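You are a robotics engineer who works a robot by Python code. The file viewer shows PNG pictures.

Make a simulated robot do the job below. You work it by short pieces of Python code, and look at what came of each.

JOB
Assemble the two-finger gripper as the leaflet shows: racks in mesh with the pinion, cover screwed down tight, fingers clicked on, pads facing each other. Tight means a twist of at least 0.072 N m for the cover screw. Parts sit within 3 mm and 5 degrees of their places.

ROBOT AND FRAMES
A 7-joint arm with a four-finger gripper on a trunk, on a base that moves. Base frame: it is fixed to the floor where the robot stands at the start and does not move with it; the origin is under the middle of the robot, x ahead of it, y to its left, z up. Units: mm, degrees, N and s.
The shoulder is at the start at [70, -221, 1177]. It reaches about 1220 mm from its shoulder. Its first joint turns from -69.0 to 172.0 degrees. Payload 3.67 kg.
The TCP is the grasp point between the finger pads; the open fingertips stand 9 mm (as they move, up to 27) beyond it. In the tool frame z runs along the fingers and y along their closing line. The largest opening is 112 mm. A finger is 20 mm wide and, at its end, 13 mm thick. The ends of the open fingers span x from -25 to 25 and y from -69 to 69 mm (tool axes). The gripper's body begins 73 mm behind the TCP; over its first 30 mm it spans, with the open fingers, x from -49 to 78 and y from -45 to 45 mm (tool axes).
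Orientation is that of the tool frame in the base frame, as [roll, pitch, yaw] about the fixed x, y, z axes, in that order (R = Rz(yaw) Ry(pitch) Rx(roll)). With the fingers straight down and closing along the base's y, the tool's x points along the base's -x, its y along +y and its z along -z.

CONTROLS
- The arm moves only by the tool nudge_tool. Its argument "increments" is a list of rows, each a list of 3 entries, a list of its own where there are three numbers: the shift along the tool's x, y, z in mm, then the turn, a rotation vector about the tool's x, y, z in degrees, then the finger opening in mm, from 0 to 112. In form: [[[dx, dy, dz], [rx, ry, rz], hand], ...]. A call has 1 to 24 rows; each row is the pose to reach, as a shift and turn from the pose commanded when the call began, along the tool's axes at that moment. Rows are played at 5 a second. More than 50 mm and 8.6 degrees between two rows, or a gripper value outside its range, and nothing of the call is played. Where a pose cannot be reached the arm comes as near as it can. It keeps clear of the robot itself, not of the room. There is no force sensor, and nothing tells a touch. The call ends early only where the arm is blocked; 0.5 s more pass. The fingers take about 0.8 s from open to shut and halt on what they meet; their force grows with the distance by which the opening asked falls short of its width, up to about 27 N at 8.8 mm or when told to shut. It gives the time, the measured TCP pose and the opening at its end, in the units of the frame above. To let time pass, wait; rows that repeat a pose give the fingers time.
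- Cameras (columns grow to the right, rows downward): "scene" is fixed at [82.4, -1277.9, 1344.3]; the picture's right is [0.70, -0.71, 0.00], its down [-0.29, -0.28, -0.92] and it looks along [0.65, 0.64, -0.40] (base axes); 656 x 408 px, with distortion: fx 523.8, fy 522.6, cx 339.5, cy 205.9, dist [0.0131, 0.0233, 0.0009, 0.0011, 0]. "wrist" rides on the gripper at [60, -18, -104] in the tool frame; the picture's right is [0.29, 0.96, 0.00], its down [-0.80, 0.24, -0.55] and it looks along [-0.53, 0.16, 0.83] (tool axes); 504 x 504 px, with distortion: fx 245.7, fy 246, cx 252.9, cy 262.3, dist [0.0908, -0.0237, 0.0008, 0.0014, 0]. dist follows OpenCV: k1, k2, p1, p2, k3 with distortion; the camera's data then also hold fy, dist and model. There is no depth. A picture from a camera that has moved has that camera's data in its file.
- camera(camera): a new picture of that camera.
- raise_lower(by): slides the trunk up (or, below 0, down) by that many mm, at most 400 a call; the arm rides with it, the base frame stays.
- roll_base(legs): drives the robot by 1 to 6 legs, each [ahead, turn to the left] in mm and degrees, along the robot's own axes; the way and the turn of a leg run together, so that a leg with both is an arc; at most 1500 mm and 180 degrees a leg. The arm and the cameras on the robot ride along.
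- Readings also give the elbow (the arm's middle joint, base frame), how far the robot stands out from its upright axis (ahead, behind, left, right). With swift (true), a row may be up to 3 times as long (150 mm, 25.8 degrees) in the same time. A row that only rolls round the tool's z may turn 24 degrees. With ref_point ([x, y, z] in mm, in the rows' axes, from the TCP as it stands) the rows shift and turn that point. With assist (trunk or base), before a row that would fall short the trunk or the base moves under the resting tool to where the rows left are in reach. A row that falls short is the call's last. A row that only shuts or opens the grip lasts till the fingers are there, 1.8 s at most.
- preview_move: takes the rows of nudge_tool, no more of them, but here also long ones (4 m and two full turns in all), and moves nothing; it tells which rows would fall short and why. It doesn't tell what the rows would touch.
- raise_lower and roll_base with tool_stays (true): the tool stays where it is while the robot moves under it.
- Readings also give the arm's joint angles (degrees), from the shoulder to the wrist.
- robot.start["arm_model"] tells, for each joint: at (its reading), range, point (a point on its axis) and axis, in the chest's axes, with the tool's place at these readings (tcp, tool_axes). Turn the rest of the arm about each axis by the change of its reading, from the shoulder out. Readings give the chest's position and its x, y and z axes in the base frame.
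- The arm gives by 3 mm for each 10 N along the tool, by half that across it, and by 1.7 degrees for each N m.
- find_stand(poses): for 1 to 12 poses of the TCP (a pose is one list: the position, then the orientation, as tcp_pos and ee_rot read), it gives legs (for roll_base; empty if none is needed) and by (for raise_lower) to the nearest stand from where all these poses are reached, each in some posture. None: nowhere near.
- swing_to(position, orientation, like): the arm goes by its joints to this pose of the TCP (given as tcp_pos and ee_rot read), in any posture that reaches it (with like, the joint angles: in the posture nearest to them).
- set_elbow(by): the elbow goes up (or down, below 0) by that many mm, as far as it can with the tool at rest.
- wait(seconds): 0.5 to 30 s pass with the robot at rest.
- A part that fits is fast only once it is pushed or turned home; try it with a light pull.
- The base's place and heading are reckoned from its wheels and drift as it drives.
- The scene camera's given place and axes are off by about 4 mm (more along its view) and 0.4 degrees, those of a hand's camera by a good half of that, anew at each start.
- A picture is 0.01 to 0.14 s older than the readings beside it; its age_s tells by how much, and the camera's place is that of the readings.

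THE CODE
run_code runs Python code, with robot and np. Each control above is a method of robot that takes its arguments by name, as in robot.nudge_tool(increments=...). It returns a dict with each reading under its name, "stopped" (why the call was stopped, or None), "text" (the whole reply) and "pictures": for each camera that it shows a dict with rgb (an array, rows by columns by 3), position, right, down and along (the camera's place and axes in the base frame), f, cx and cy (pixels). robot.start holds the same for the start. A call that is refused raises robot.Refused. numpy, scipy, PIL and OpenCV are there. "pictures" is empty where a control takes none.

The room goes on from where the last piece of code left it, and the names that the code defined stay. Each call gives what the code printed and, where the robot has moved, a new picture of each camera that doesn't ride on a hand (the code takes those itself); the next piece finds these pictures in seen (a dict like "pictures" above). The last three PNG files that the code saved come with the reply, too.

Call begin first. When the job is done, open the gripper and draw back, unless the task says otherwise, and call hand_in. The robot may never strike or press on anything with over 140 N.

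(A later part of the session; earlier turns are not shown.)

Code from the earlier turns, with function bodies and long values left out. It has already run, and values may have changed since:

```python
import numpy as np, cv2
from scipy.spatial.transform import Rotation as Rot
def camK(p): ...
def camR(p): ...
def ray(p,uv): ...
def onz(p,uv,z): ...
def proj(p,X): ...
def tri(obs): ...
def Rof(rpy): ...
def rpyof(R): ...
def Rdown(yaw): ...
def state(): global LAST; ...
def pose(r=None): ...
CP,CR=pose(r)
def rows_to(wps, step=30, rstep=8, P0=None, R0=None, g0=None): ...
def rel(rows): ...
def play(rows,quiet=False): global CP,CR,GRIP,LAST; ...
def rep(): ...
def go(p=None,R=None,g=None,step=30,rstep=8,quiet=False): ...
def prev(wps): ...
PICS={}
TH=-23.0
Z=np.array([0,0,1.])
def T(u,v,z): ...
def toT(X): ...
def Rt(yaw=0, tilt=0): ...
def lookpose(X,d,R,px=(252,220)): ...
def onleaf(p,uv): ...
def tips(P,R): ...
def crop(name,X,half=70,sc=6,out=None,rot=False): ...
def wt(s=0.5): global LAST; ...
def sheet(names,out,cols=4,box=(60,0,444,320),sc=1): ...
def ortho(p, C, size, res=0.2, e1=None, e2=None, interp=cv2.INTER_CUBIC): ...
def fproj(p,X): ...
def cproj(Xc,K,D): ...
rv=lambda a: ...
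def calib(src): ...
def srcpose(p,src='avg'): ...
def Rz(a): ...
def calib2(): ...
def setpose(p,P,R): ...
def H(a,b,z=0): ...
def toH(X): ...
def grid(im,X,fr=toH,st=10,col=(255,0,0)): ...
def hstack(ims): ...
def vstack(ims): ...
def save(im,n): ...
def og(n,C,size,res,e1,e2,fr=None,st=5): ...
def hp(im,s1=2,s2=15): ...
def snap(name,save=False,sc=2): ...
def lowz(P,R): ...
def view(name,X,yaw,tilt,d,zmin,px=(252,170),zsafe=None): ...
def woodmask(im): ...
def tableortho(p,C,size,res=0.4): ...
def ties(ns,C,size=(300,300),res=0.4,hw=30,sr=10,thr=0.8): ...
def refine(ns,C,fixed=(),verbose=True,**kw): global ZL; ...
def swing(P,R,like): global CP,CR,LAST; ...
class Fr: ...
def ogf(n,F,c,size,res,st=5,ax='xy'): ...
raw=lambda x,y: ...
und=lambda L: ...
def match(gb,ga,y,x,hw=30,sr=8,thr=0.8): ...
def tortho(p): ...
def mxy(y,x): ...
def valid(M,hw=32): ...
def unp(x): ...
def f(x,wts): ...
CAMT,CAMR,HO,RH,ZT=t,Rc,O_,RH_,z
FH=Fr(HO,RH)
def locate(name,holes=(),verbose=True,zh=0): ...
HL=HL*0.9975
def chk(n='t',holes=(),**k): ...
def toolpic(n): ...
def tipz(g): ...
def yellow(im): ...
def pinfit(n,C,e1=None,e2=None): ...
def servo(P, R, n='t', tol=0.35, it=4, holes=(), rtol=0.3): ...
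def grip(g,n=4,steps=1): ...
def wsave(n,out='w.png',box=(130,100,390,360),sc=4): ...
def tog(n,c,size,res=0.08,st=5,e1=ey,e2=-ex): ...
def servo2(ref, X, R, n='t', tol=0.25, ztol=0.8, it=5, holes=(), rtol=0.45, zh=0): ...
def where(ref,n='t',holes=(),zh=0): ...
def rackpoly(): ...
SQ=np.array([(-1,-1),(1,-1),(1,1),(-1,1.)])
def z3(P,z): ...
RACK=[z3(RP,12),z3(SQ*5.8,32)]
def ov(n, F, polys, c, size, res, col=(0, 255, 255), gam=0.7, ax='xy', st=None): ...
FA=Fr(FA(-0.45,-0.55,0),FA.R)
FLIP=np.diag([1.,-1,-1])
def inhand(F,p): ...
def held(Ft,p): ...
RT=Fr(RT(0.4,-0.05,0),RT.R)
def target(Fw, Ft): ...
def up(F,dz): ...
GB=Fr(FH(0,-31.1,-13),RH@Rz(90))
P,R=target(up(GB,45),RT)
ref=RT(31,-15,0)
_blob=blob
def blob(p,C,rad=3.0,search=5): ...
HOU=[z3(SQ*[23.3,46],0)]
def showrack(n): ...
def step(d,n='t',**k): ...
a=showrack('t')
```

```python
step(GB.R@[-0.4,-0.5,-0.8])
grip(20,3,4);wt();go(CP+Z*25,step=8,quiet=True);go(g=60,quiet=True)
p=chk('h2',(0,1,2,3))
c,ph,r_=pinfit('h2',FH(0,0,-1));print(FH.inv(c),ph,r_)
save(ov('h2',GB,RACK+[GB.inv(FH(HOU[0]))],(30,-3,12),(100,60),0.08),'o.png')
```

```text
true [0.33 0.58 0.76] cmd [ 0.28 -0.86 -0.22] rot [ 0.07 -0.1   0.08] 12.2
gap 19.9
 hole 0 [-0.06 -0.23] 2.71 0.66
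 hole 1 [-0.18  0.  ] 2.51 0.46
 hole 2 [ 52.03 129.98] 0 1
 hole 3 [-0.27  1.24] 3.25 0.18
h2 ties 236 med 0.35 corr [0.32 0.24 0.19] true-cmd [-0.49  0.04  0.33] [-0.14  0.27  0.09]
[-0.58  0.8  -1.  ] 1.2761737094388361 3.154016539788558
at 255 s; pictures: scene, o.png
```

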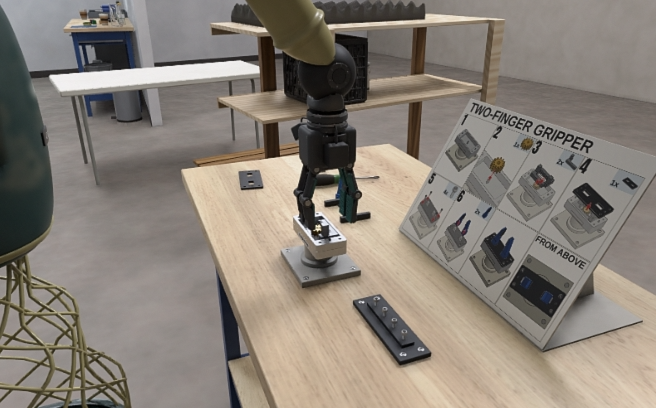

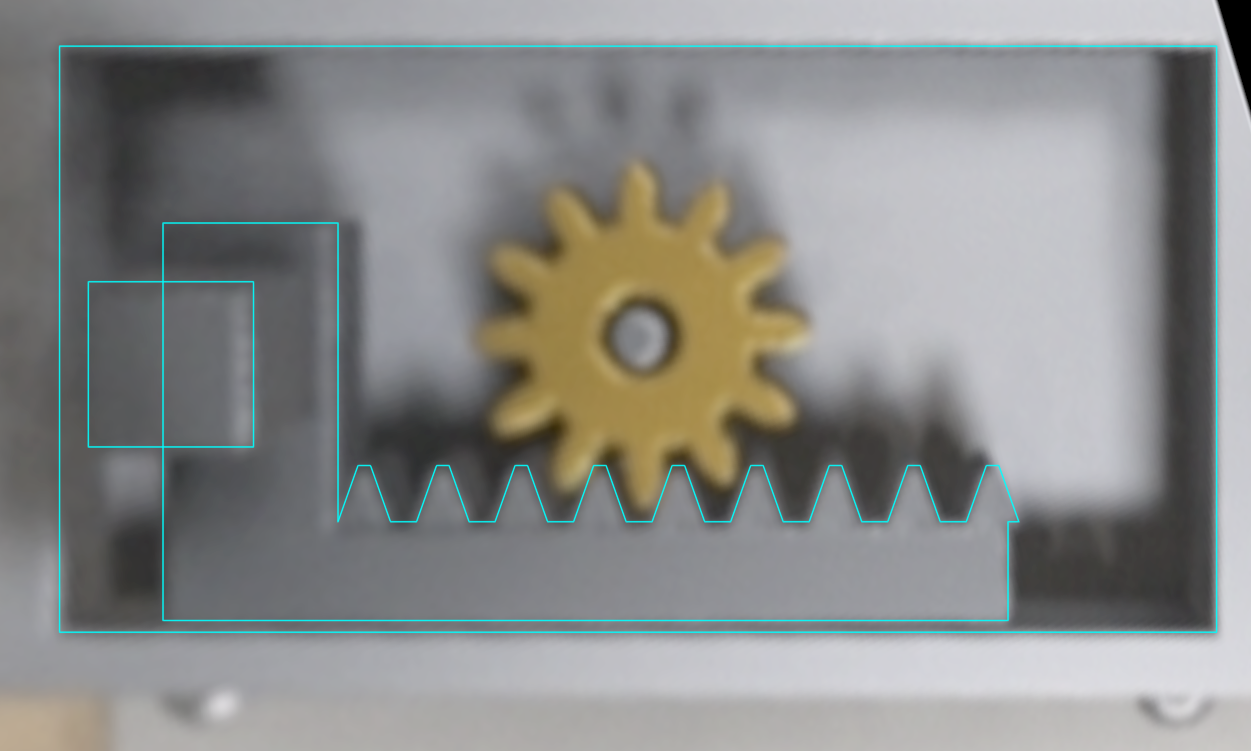

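```python
Rg=FA.R@FLIP;ref=np.array([15,0,26.1+19.])
Pg=FA.O-Rg@ref
go(np.r_[CP[:2],1040],g=28,quiet=True)
prev([(np.r_[Pg[:2],1040],Rg),(Pg,Rg)])
go(np.r_[Pg[:2],1040],Rg);go(Pg+Z*25)
servo2(ref,FA(0,0,25),Rg,tol=0.6,rtol=0.3)
go(CP-Z*25,step=8,quiet=True);p=servo2(ref,FA.O,Rg,tol=0.35,it=3)
save(ov('t',FA,RACK,(25,-8,12),(84,46),0.08),'o.png')
```

```text
every row is in reach
tcp [ 990.  -298.9 1038.2] err [-1.8  -0.47 -1.8 ] rot err [-0.02  0.14 -0.  ] gap 28.3 q [135.9, -14.6, 21.2, 80.1, -5.9, -54.4, 131.3]
tcp [ 992.1 -299.7  931.7] err [ 0.3  -1.27  1.27] rot err [0.14 0.02 0.1 ] gap 28.3 q [127.8, -14.8, 21.0, 80.5, -10.8, -46.7, 134.5]
servo 3 left [ 0.41 -0.05  0.59] [-0.1  -0.05 -0.05]
servo 3 left [-0.2   0.63  0.75] [-0.09 -0.06 -0.06]
at 265 s; pictures: scene, o.png
```

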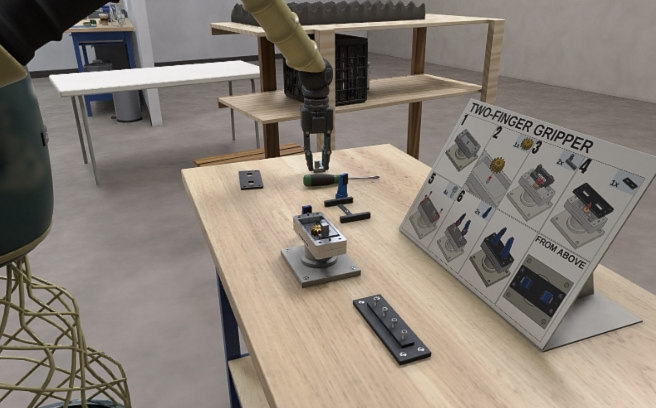

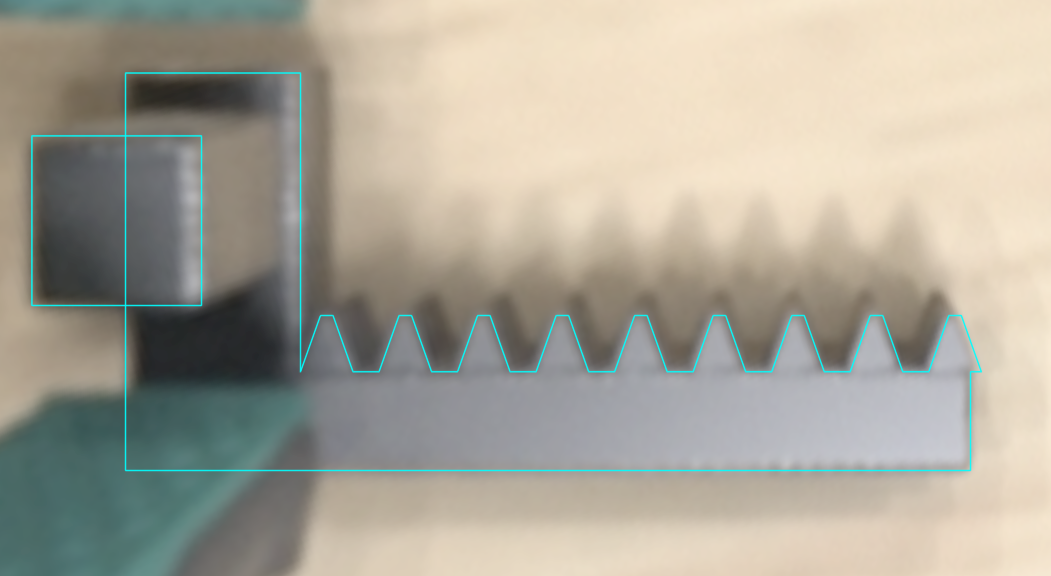

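```python
grip(15,2,2);grip(2,4,4)
p=chk('rg');RT=inhand(FA,p);print(RT.O)
go(CP+Z*15,step=5,quiet=True);p=chk('t')
save(vstack([ov(n,held(RT,PICS[n]),RACK,(25,-8,12),(84,46),0.08) for n in('rg','t')]),'o.png')
```

```text
gap 14.6
gap 11.9
rg ties 198 med 0.44 corr [-0.76  0.09 -0.23] true-cmd [-0.3  -0.24 -0.72] [0.15 0.12 0.1 ]
[15.72 -0.33 44.54]
t ties 221 med 0.43 corr [-0.28 -0.29  0.62] true-cmd [-0.9   0.38 -0.34] [0.1  0.14 0.07]
at 269 s; pictures: scene, o.png
```

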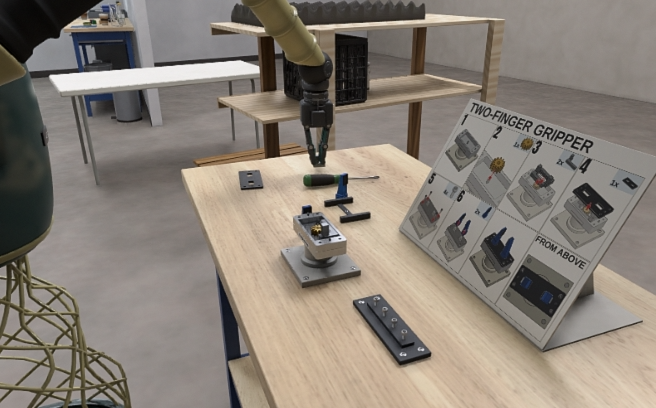

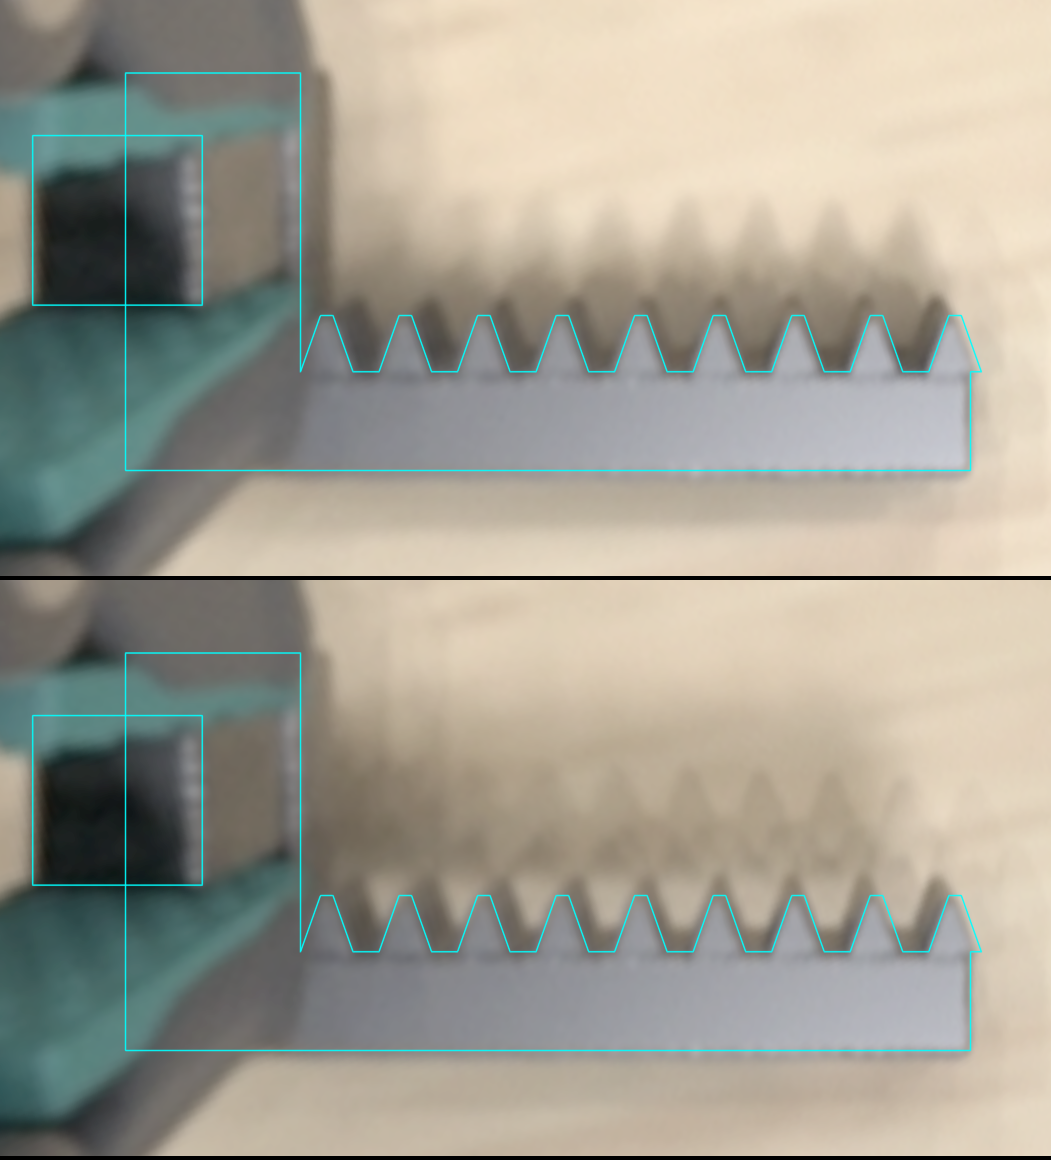

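```python
RT=Fr(RT(-0.1,-0.25,0),RT.R)
GB1=GB
GB=Fr(FH(0,31.05,-12.5),RH@Rz(-90))
P,R=target(up(GB,45),RT)
go(np.r_[CP[:2],1040],quiet=True);go(T(900,-150,1040),Rt(-5,0));go(np.r_[P[:2],1040],R);go(P)
ref=RT(31,-15,0)
servo2(ref,up(GB,24)(31,-15,0),R,tol=0.6,rtol=0.25)
go(CP-Z*9,step=4,quiet=True)
p=servo2(ref,up(GB,15)(31,-15,0),R,tol=0.25,rtol=0.35)
save(showrack('t'),'o.png');wsave('t',box=(60,0,444,384),sc=2)
```

```text
tcp [ 770.5 -489.7 1040.1] err [0.66 0.03 0.1 ] rot err [ 0.12 -0.41  0.  ] gap 11.9 q [142.5, 23.7, 29.6, 112.6, -47.7, -51.2, 51.8]
tcp [ 672.7 -616.9 1040.4] err [-0.39  0.56  0.4 ] rot err [-0.01  0.17 -0.22] gap 11.9 q [142.0, 50.3, 34.4, 117.7, -66.7, -67.7, -42.8]
tcp [ 670.8 -618.2 1013.3] err [-2.29 -0.74 -0.23] rot err [ 0.04  0.04 -0.42] gap 11.9 q [139.6, 50.5, 34.0, 118.3, -69.0, -65.7, -41.7]
servo 3 left [ 0.54 -0.07  0.22] [-0.07 -0.08 -0.19]
servo 2 left [ 0.17 -0.18 -0.41] [-0.09 -0.12 -0.2 ]
rack in goal frame [-0.23 -0.28 15.43] [ 59.85 -22.68  15.38] [-0.12  0.09  0.2 ]
at 282 s; pictures: scene, o.png, w.png
```

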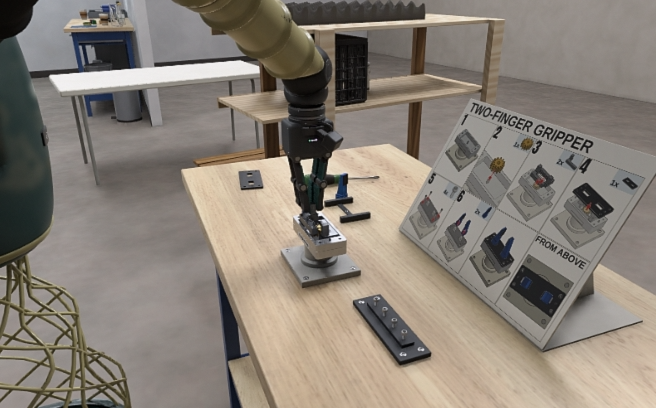

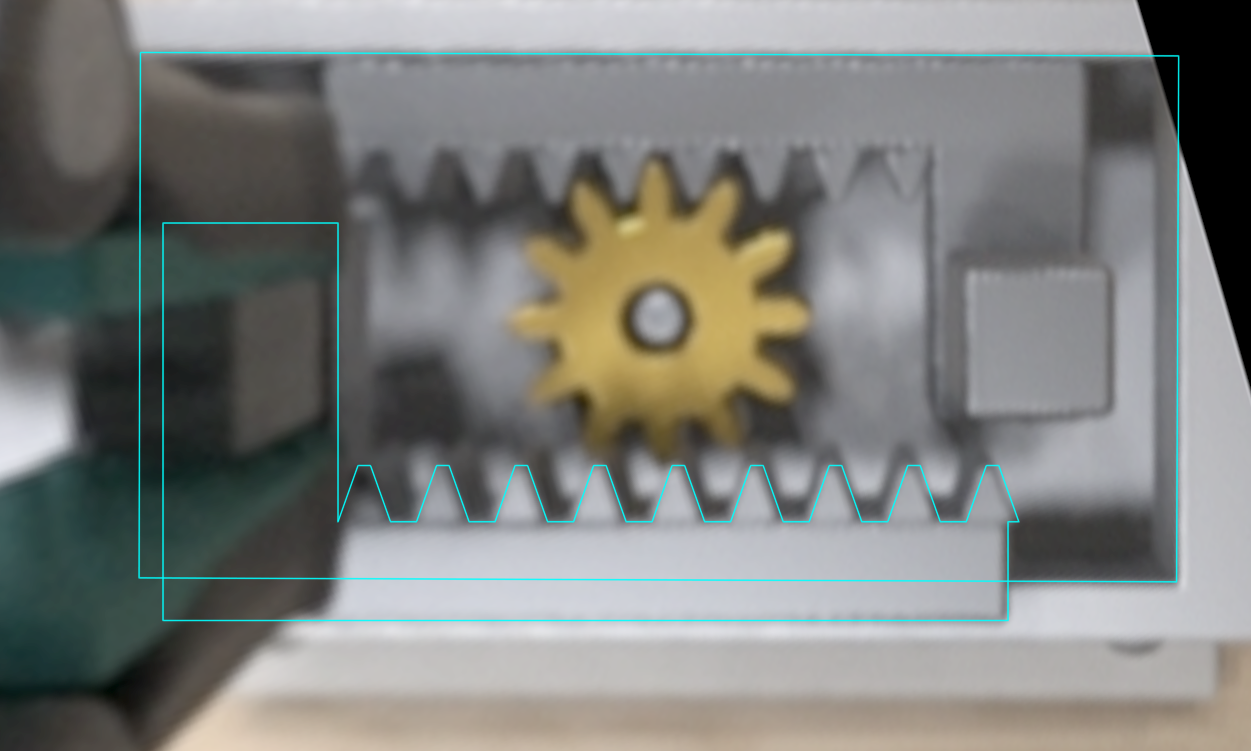

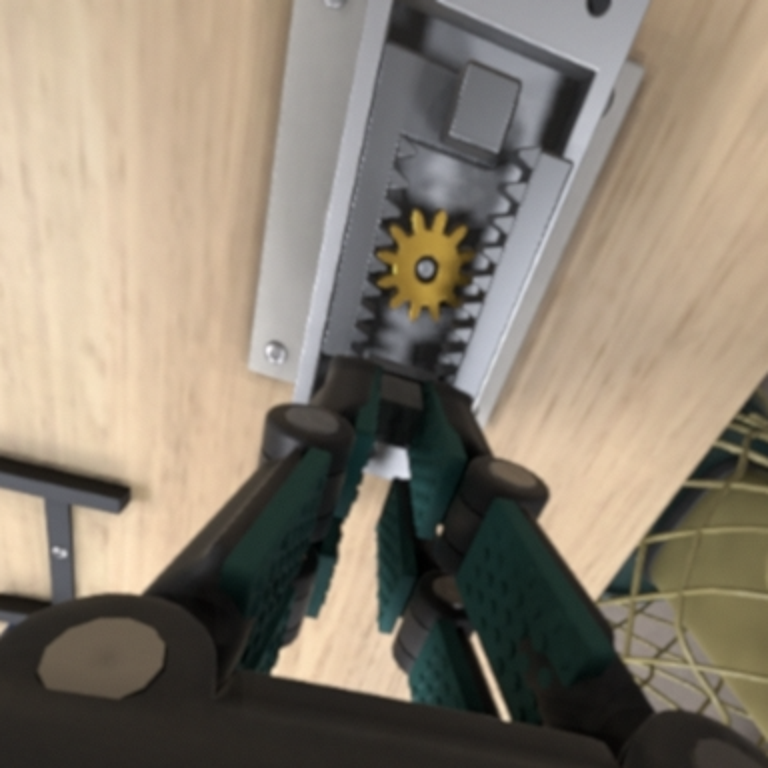

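```python
step(GB.R@[0.7,0.15,-1.5]);a=showrack('t');step(-Z*2);step(-Z*2);b=showrack('t')
save(vstack([a,b]),'o.png')
```

```text
true [ 0.36 -0.74 13.9 ] cmd [ 0.62 -0.48 14.64] rot [-0.11  0.09  0.22] 11.9
rack in goal frame [ 0.36 -0.74 13.9 ] [ 60.44 -23.11  13.85] [-0.11  0.09  0.22]
true [ 0.63 -1.2  12.79] cmd [ 0.62 -0.48 12.64] rot [-0.09  0.1   0.2 ] 11.9
true [ 0.63 -0.82 12.21] cmd [ 0.62 -0.48 10.64] rot [-0.29 -0.14  0.23] 11.9
rack in goal frame [ 0.63 -0.82 12.21] [ 60.72 -23.18  12.47] [-0.29 -0.14  0.23]
at 284 s; pictures: scene, o.png
```

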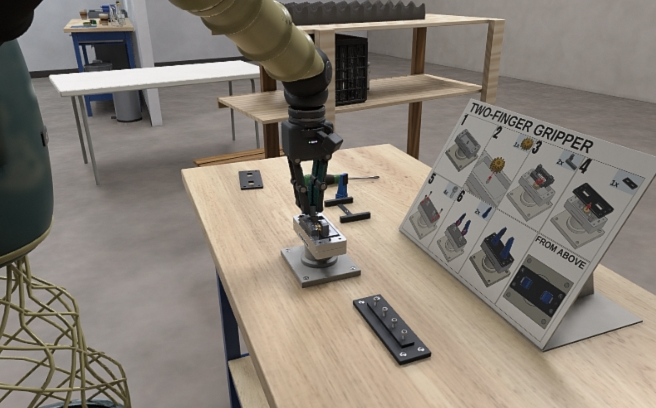

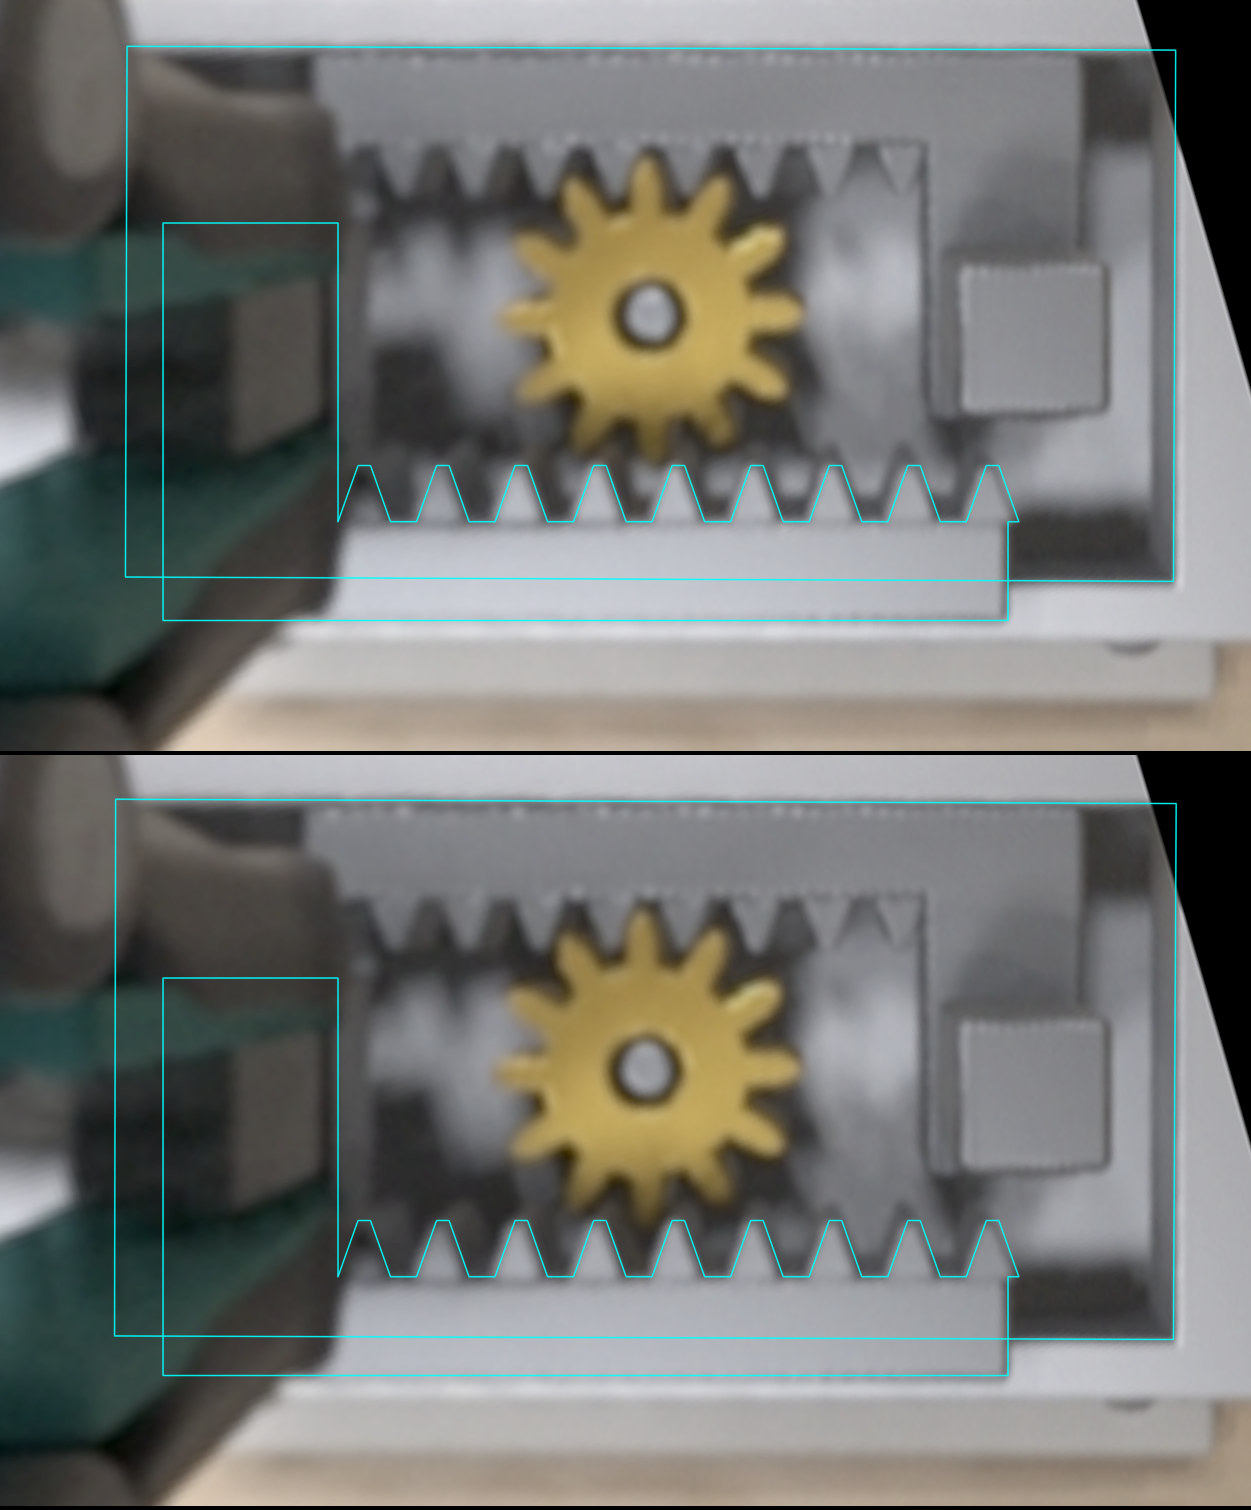

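```python
step(GB.R@[0,0,1.8]);step(GB.R@[-0.1,1.0,0]);step(-Z*1.2);step(-Z*1.5);b=showrack('t')
save(b,'o.png')
```

```text
true [ 0.34 -0.96 12.24] cmd [ 0.62 -0.48 12.44] rot [-0.23 -0.1   0.25] 11.9
true [-0.12  0.04 12.06] cmd [ 0.52  0.52 12.44] rot [-0.13  0.09  0.21] 11.9
true [ 0.55  0.32 11.33] cmd [ 0.52  0.52 11.24] rot [-0.11  0.11  0.21] 11.9
true [0.7  0.28 9.45] cmd [0.52 0.52 9.74] rot [-0.09  0.1   0.2 ] 11.9
rack in goal frame [0.7  0.28 9.45] [ 60.78 -22.11   9.39] [-0.09  0.1   0.2 ]
at 286 s; pictures: scene, o.png
```

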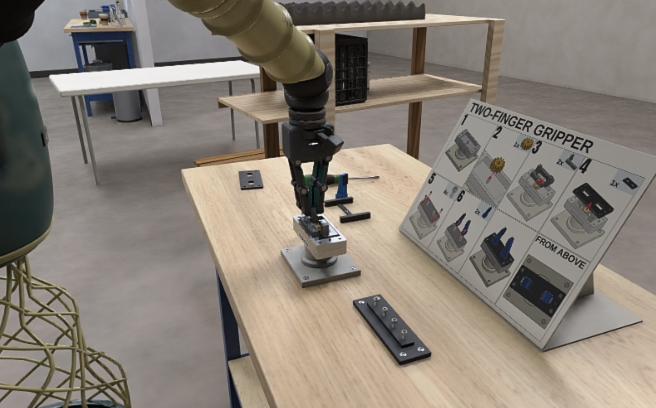

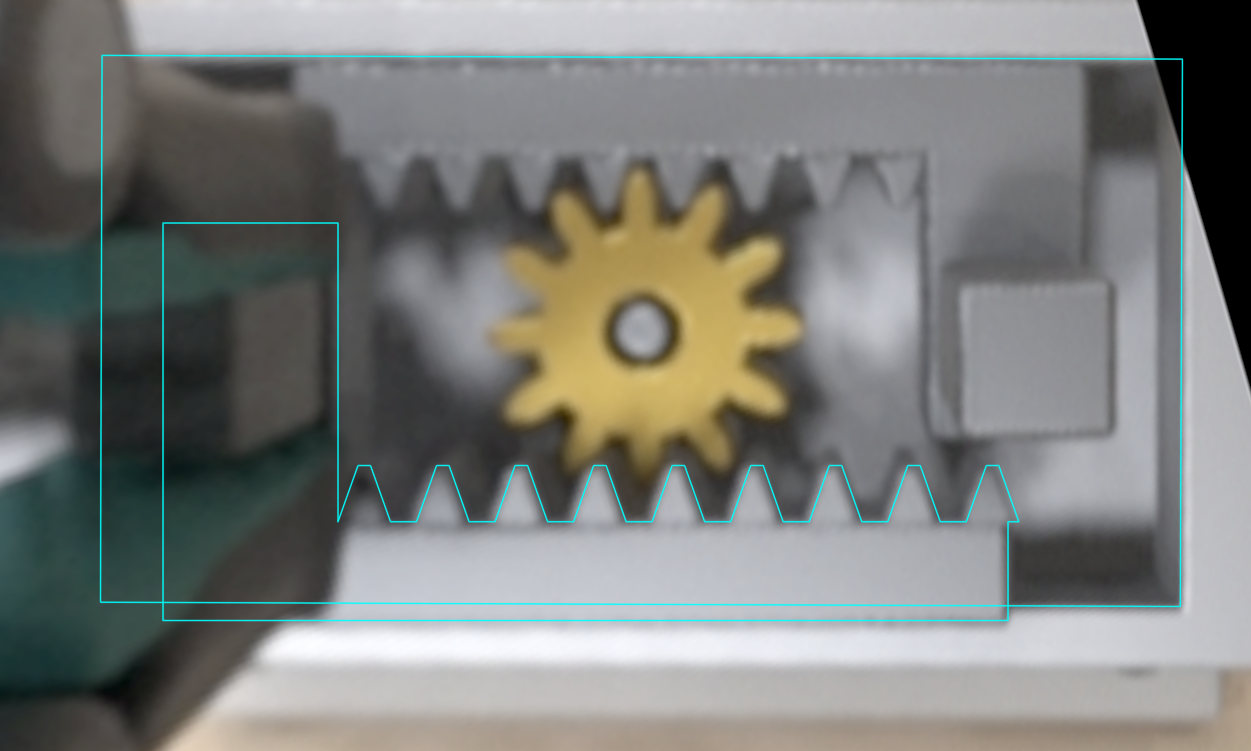

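```python
step(GB.R@[-0.2,0,-3]);step(-Z*3);step(GB.R@[-0.2,-0.1,-2.5]);p=step(-Z*1.5)
if GB.inv(held(RT,p).O)[2]<1.0:
    grip(20,3,4);wt();go(CP+Z*25,step=8,quiet=True);go(g=70,quiet=True)
    go(lookpose(FH(0,0,0),155,CR,(252,130)));wt()
    p=chk('h3',(0,1,2,3));GB1=Fr(FH(0,-31.1,-12.5),GB1.R)
    save(ov('h3',GB,RACK+[GB.inv(FH(HOU[0]))]+[GB.inv(GB1(q)) for q in RACK],(31,0,12),(110,60),0.08),'o.png')
```

```text
true [0.78 0.61 5.81] cmd [0.32 0.52 6.74] rot [-0.12  0.07  0.23] 11.9
true [0.91 0.84 2.41] cmd [0.32 0.52 3.74] rot [-0.14  0.08  0.21] 11.9
true [ 0.39 -0.    0.94] cmd [0.12 0.42 1.24] rot [-0.06  0.06  0.23] 11.9
true [-0.21 -0.06  0.21] cmd [ 0.12  0.42 -0.26] rot [-0.   -0.05  0.23] 11.9
gap 20.0
tcp [ 663.3 -612.6  985.6] err [1.21 0.08 0.22] rot err [0.07 0.07 0.05] gap 70.0 q [138.4, 50.7, 32.5, 120.3, -71.6, -62.9, -40.2]
 hole 0 [ 52.03 129.98] 0 1
 hole 1 [ 52.03 129.98] 0 1
 hole 2 [-0.13 -0.17] 2.53 0.27
 hole 3 [-0.09 -0.05] 2.48 0.26
h3 ties 264 med 0.33 corr [-0.07 -0.14 -0.02] true-cmd [0.01 0.36 0.05] [0.18 0.04 0.03]
at 294 s; pictures: scene, o.png
```

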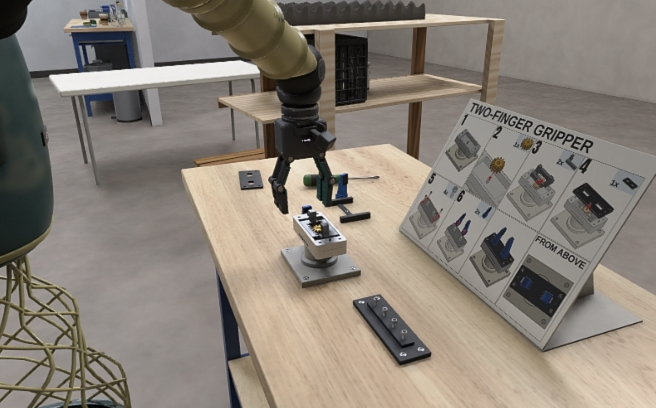

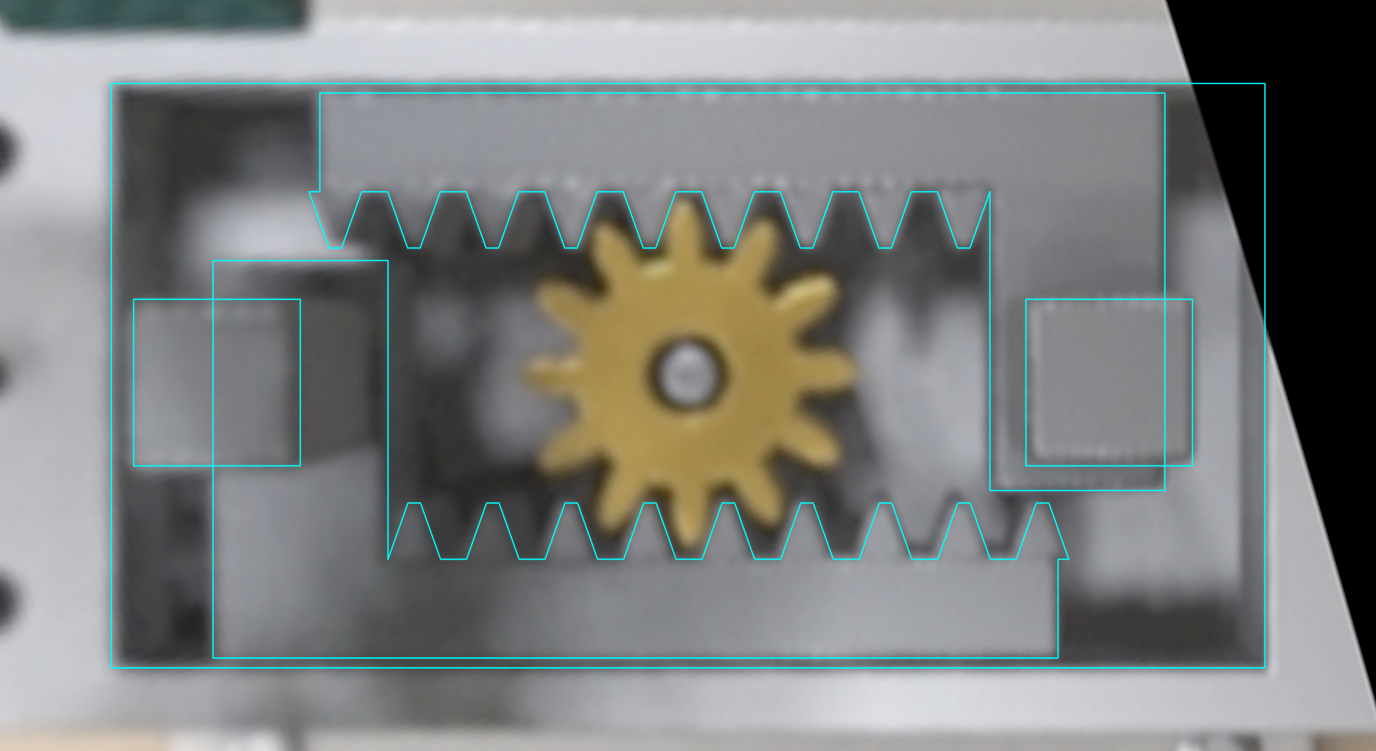

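```python
go(np.r_[CP[:2],1040],quiet=True)
for z in (3,4,5):
    print(z,[toT(onz(PICS[n],uv,ZT+z))[:2] for n,uv in [('cv0',(100+103/1.8,50+(1353-1296)/1.8)),('cv1',(100+(622-540)/1.8,50+(1373-1296)/1.8)),('cv0',(100+384/1.8,50+(1643-1296)/1.8)),('cv1',(100+(917-540)/1.8,50+(1614-1296)/1.8))]])
a=onz(PICS['cv0'],(100+103/1.8,50+57/1.8),ZT+4);b=onz(PICS['cv0'],(100+384/1.8,50+347/1.8),ZT+4)
d=toT(b-a);ang=np.degrees(np.arctan2(d[1],d[0])-np.arctan2(112,36));print(ang)
FC=Fr(np.r_[((a+b)/2)[:2],ZT],Rz(TH+ang))
def circ(x,y,r,z,n=24): t=np.arange(n)*2*np.pi/n;return np.c_[x+r*np.cos(t),y+r*np.sin(t),np.full(n,z)]
def covermodel(z): return [z3(SQ*[28.3,65],z)]+[z3(SQ*[7,13]+[0,s*31],z) for s in(-1,1)]+[circ(x,y,2.8,z) for x,y,_ in HL]+[circ(0,s*55.9,2.3,z) for s in(-1,1)]
def ov2(n,F,polys,c,size,res,**k):
    G=Fr(F.O,F.R@Rz(90));return ov(n,G,[G.inv(F(q)) for q in polys],G.inv(F(c)),size,res,**k)
save(vstack([ov2(n,FC,covermodel(4),(0,0,4),(140,64),0.1,gam=0.6) for n in['cv0','cv1']]),'o.png')
save(vstack([ov2(n,FC,covermodel(4),(0,0,4),(140,64),0.1,gam=0.6) for n in['cov1','cv2']]),'o2.png')
```

```text
3 [array([821.98,  79.  ]), array([824.1 ,  78.57]), array([878.04, 184.96]), array([880.98, 185.13])]
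4 [array([822.09,  79.3 ]), array([823.38,  78.97]), array([877.78, 184.56]), array([879.75, 184.57])]
5 [array([822.2,  79.6]), array([822.66,  79.38]), array([877.52, 184.16]), array([878.51, 184.01])]
-10.06245792856629
at 295 s; pictures: scene, o.png, o2.png
```

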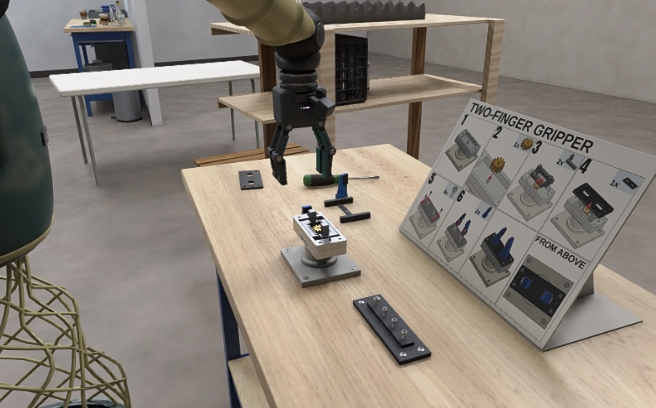

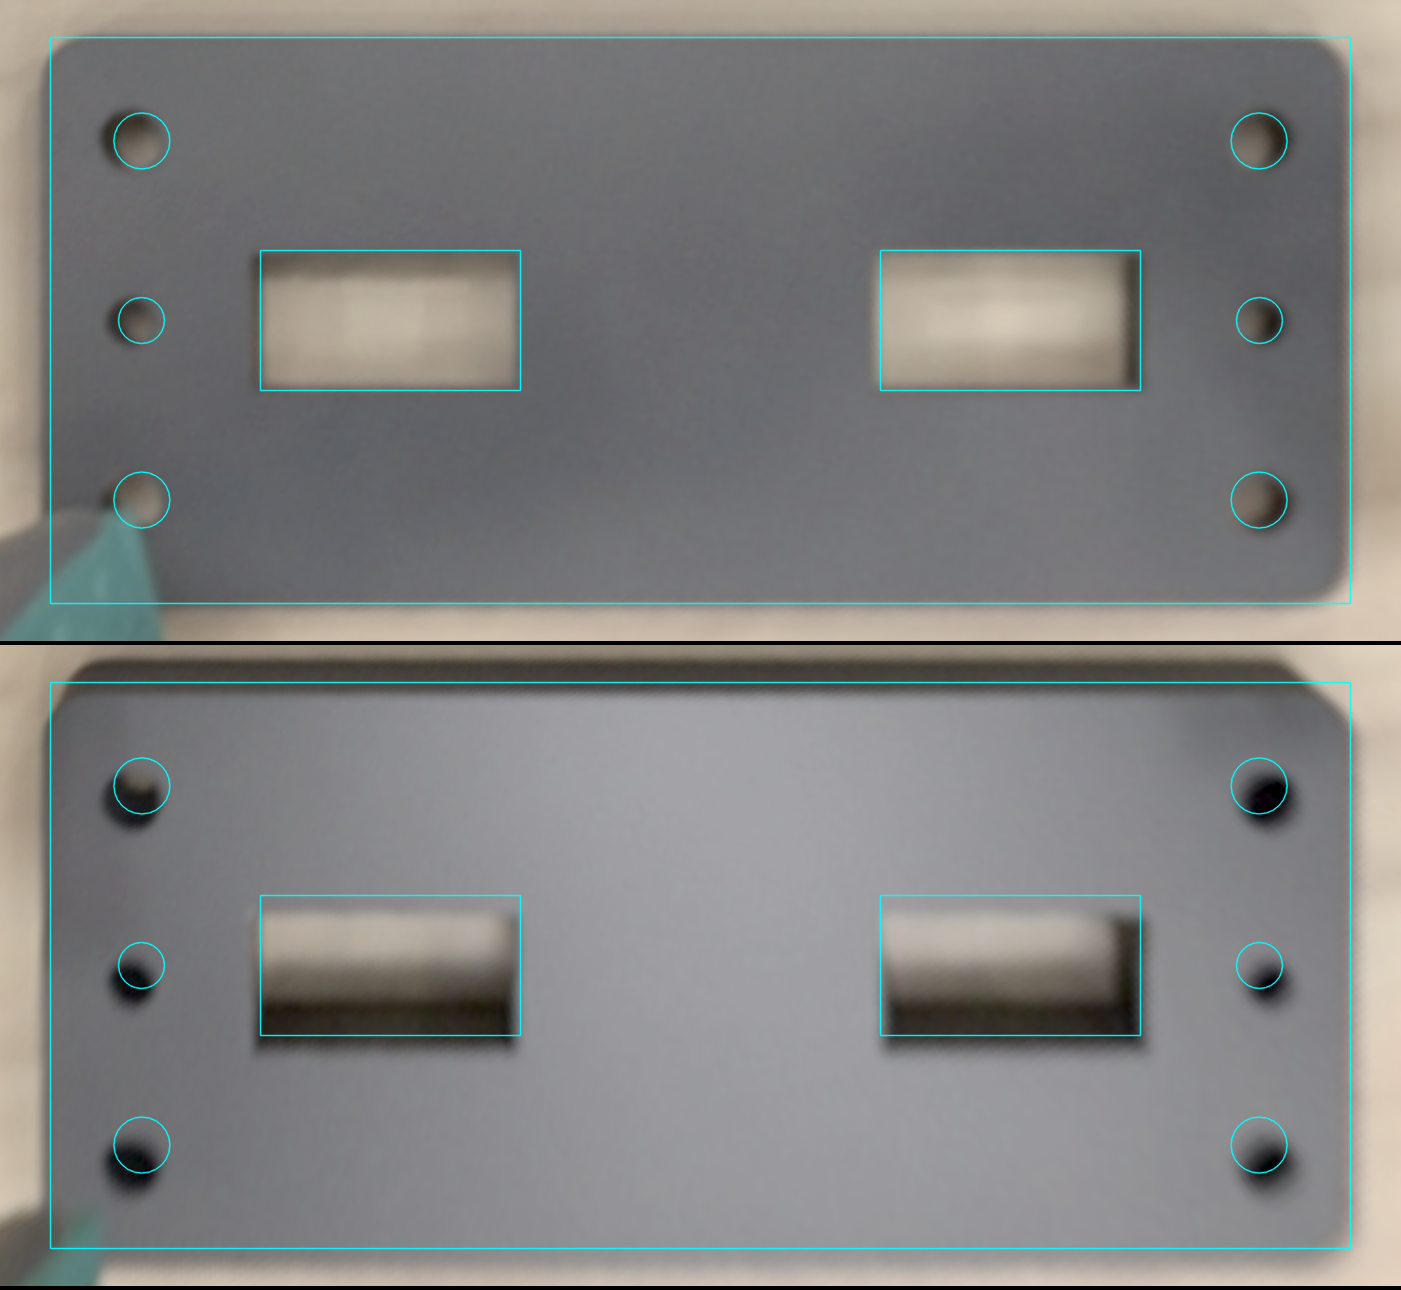

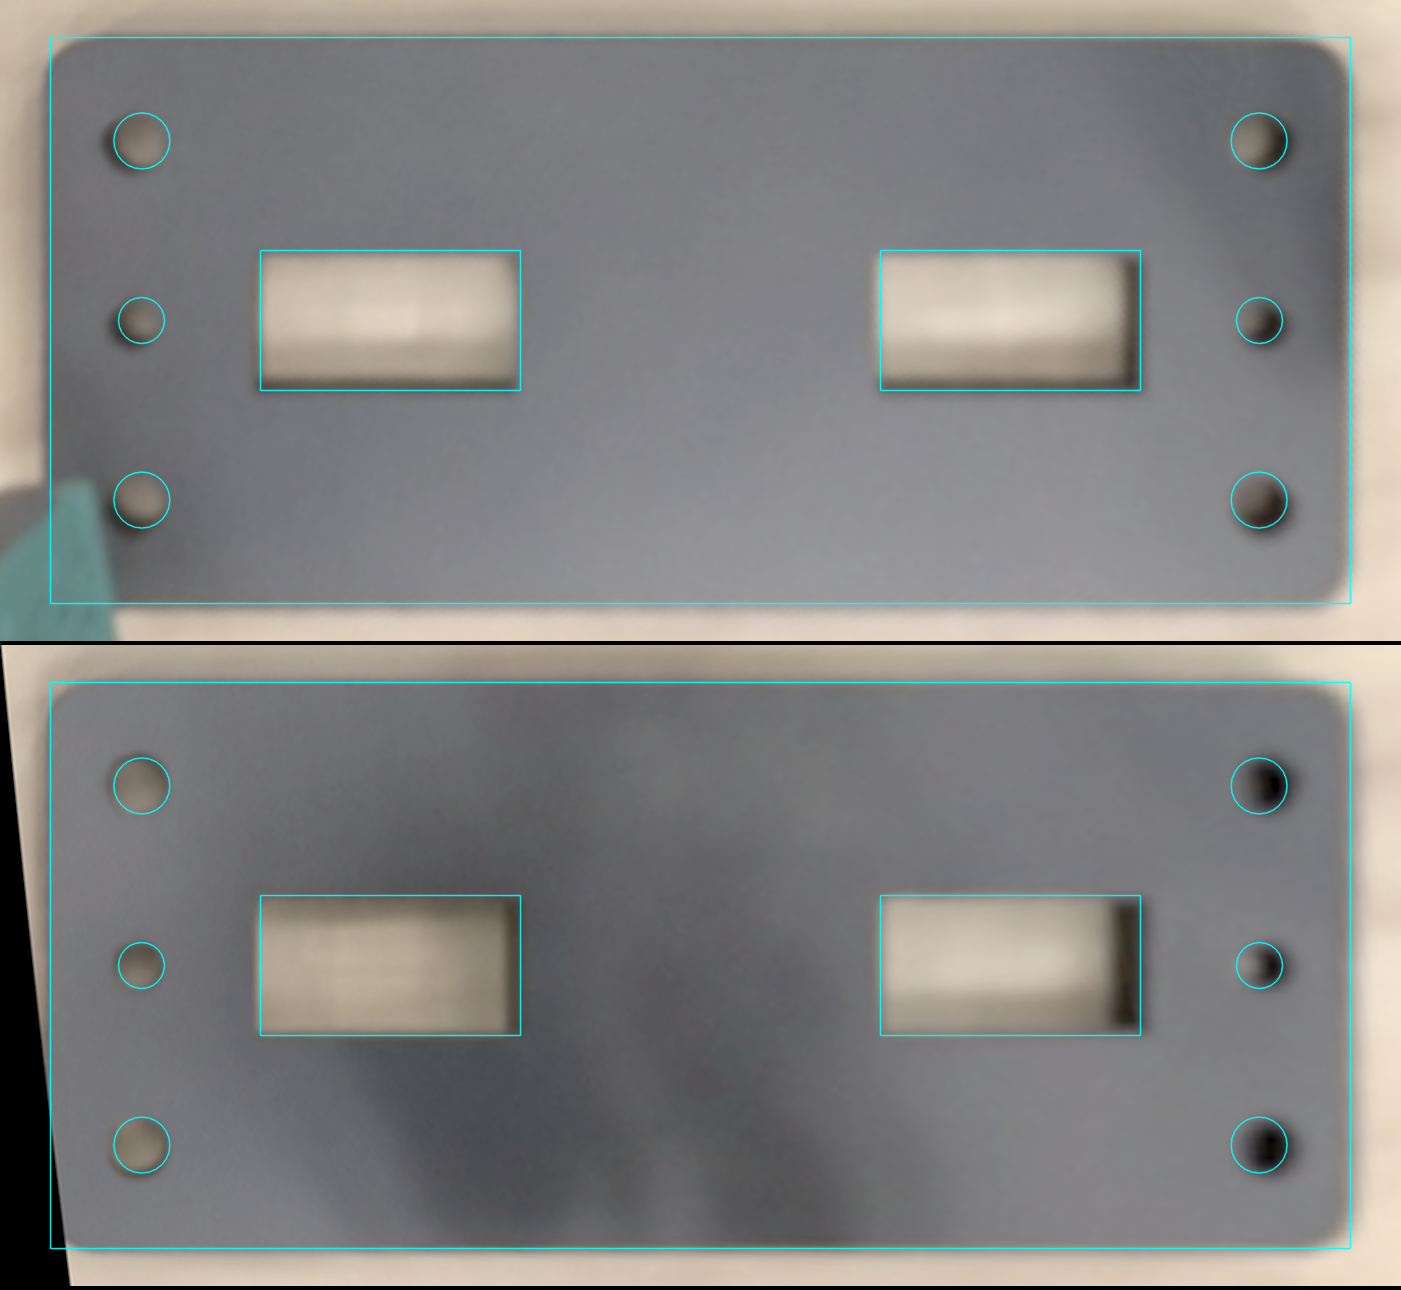

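```python
FC=Fr(FC(0,0.25,0),FC.R)
def covermodel(z): return [z3(SQ*[28.3,64.9],z)]+[z3(SQ*[6.8,13]+[0,s*31],z) for s in(-1,1)]+[circ(x,y,2.9,z) for x,y,_ in HL]+[circ(0,s*55.9,2.3,z) for s in(-1,1)]
COV=covermodel(5)
Rg=FC.R@Rz(-90)@FLIP;print(toT(Rg[:,0]))
ref=np.array([0,0,24.9+0.9]);Pg=FC.O-Rg@ref
go(np.r_[Pg[:2],1040],Rg,68);go(Pg+Z*20)
servo2(ref,FC(0,0,20),Rg,tol=0.6,rtol=0.2)
go(CP-Z*19.5,step=6,quiet=True);p=servo2(ref,FC.O,Rg,tol=0.4,ztol=0.35,it=4)
save(ov2('t',FC,COV,(0,0,5),(140,90),0.1,gam=0.6),'o.png')
```

```text
[-0.17 -0.98  0.  ]
tcp [ 834.5 -211.2 1040.9] err [ 0.45 -0.76  0.9 ] rot err [-0.14  0.33  0.06] gap 67.6 q [130.6, 7.2, 54.4, 105.2, -51.4, -58.1, -7.1]
tcp [ 833.9 -213.2  903.2] err [-0.15 -2.76 -2.93] rot err [0.11 0.17 0.16] gap 67.6 q [122.6, 2.6, 47.6, 105.7, -59.7, -47.6, -2.2]
servo 4 left [ 0.49 -0.22 -0.32] [ 0.06  0.13 -0.31]
servo 2 left [ 0.13 -0.12 -0.03] [ 0.05  0.1  -0.3 ]
at 304 s; pictures: scene, o.png
```

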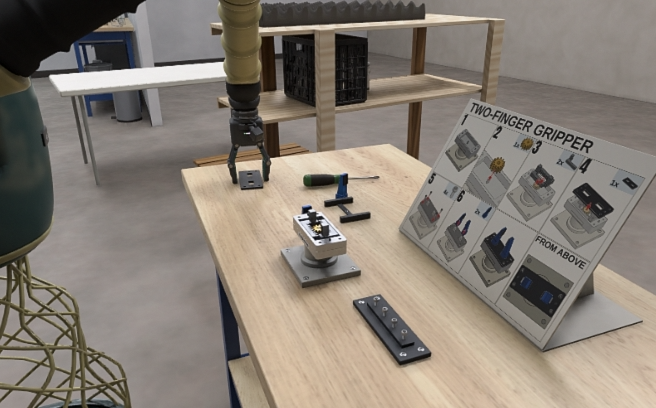

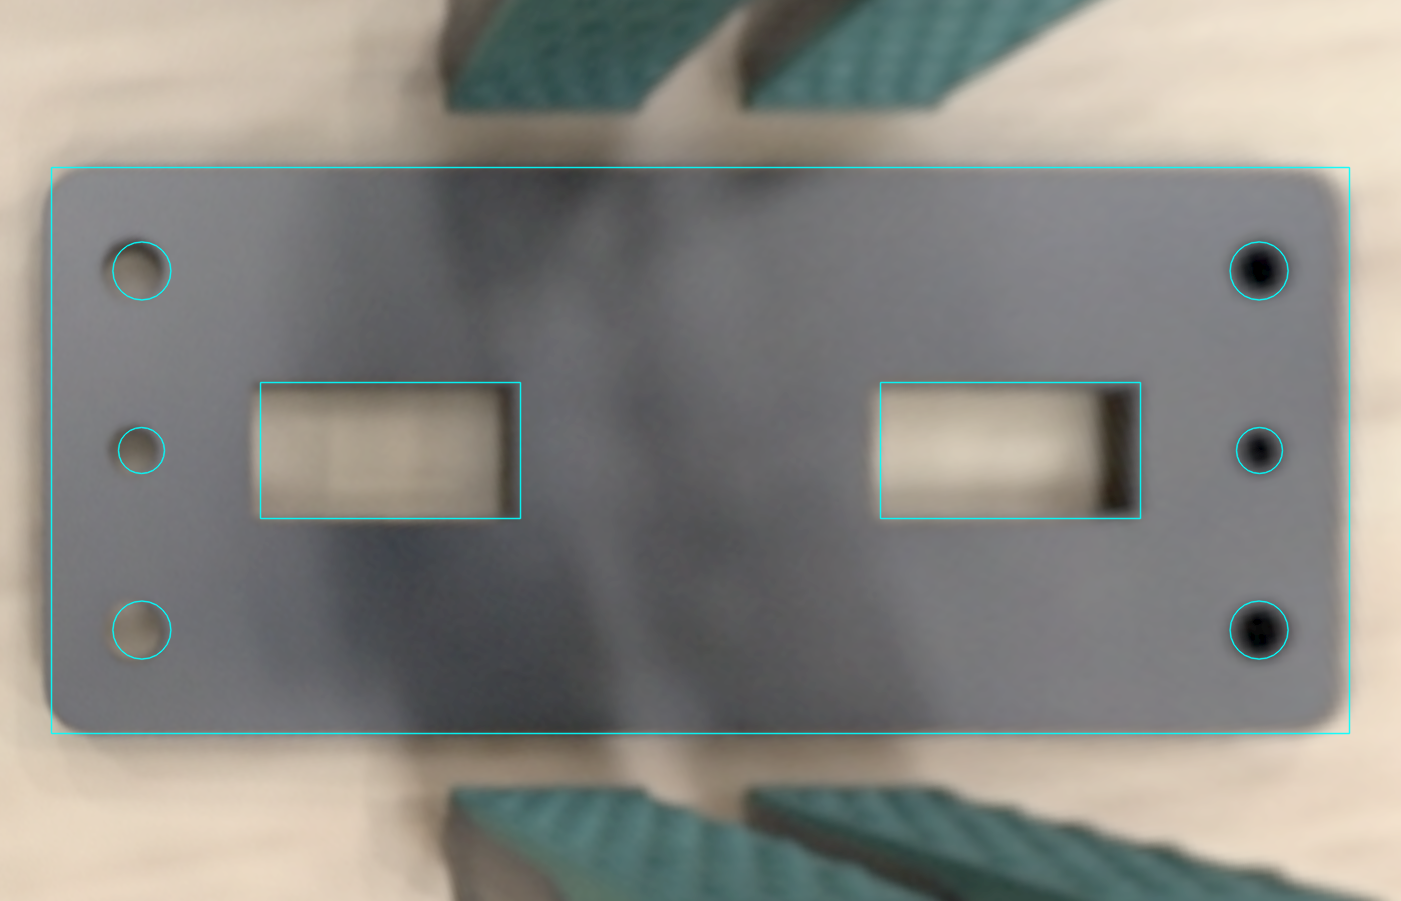

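```python
FC=Fr(FC(0,-0.55,0),FC.R)
grip(59,2,3);grip(48,4,4)
p=chk('cg');RT=inhand(FC,p);print(RT.O)
go(CP+Z*15,step=5,quiet=True);p=chk('t')
save(vstack([ov2(n,held(RT,PICS[n]),COV,(0,0,5),(140,70),0.1,gam=0.6) for n in('cg','t')]),'o.png')
```

```text
gap 59.2
gap 56.8
cg ties 73 med 0.3 corr [0.14 0.48 0.48] true-cmd [-0.47  0.69 -0.63] [-0.03  0.06  0.12]
[ 1.06 -0.19 25.89]
t ties 90 med 0.32 corr [-0.54 -0.39  0.44] true-cmd [-0.33  0.15  0.56] [-0.03  0.07  0.15]
at 309 s; pictures: scene, o.png
```

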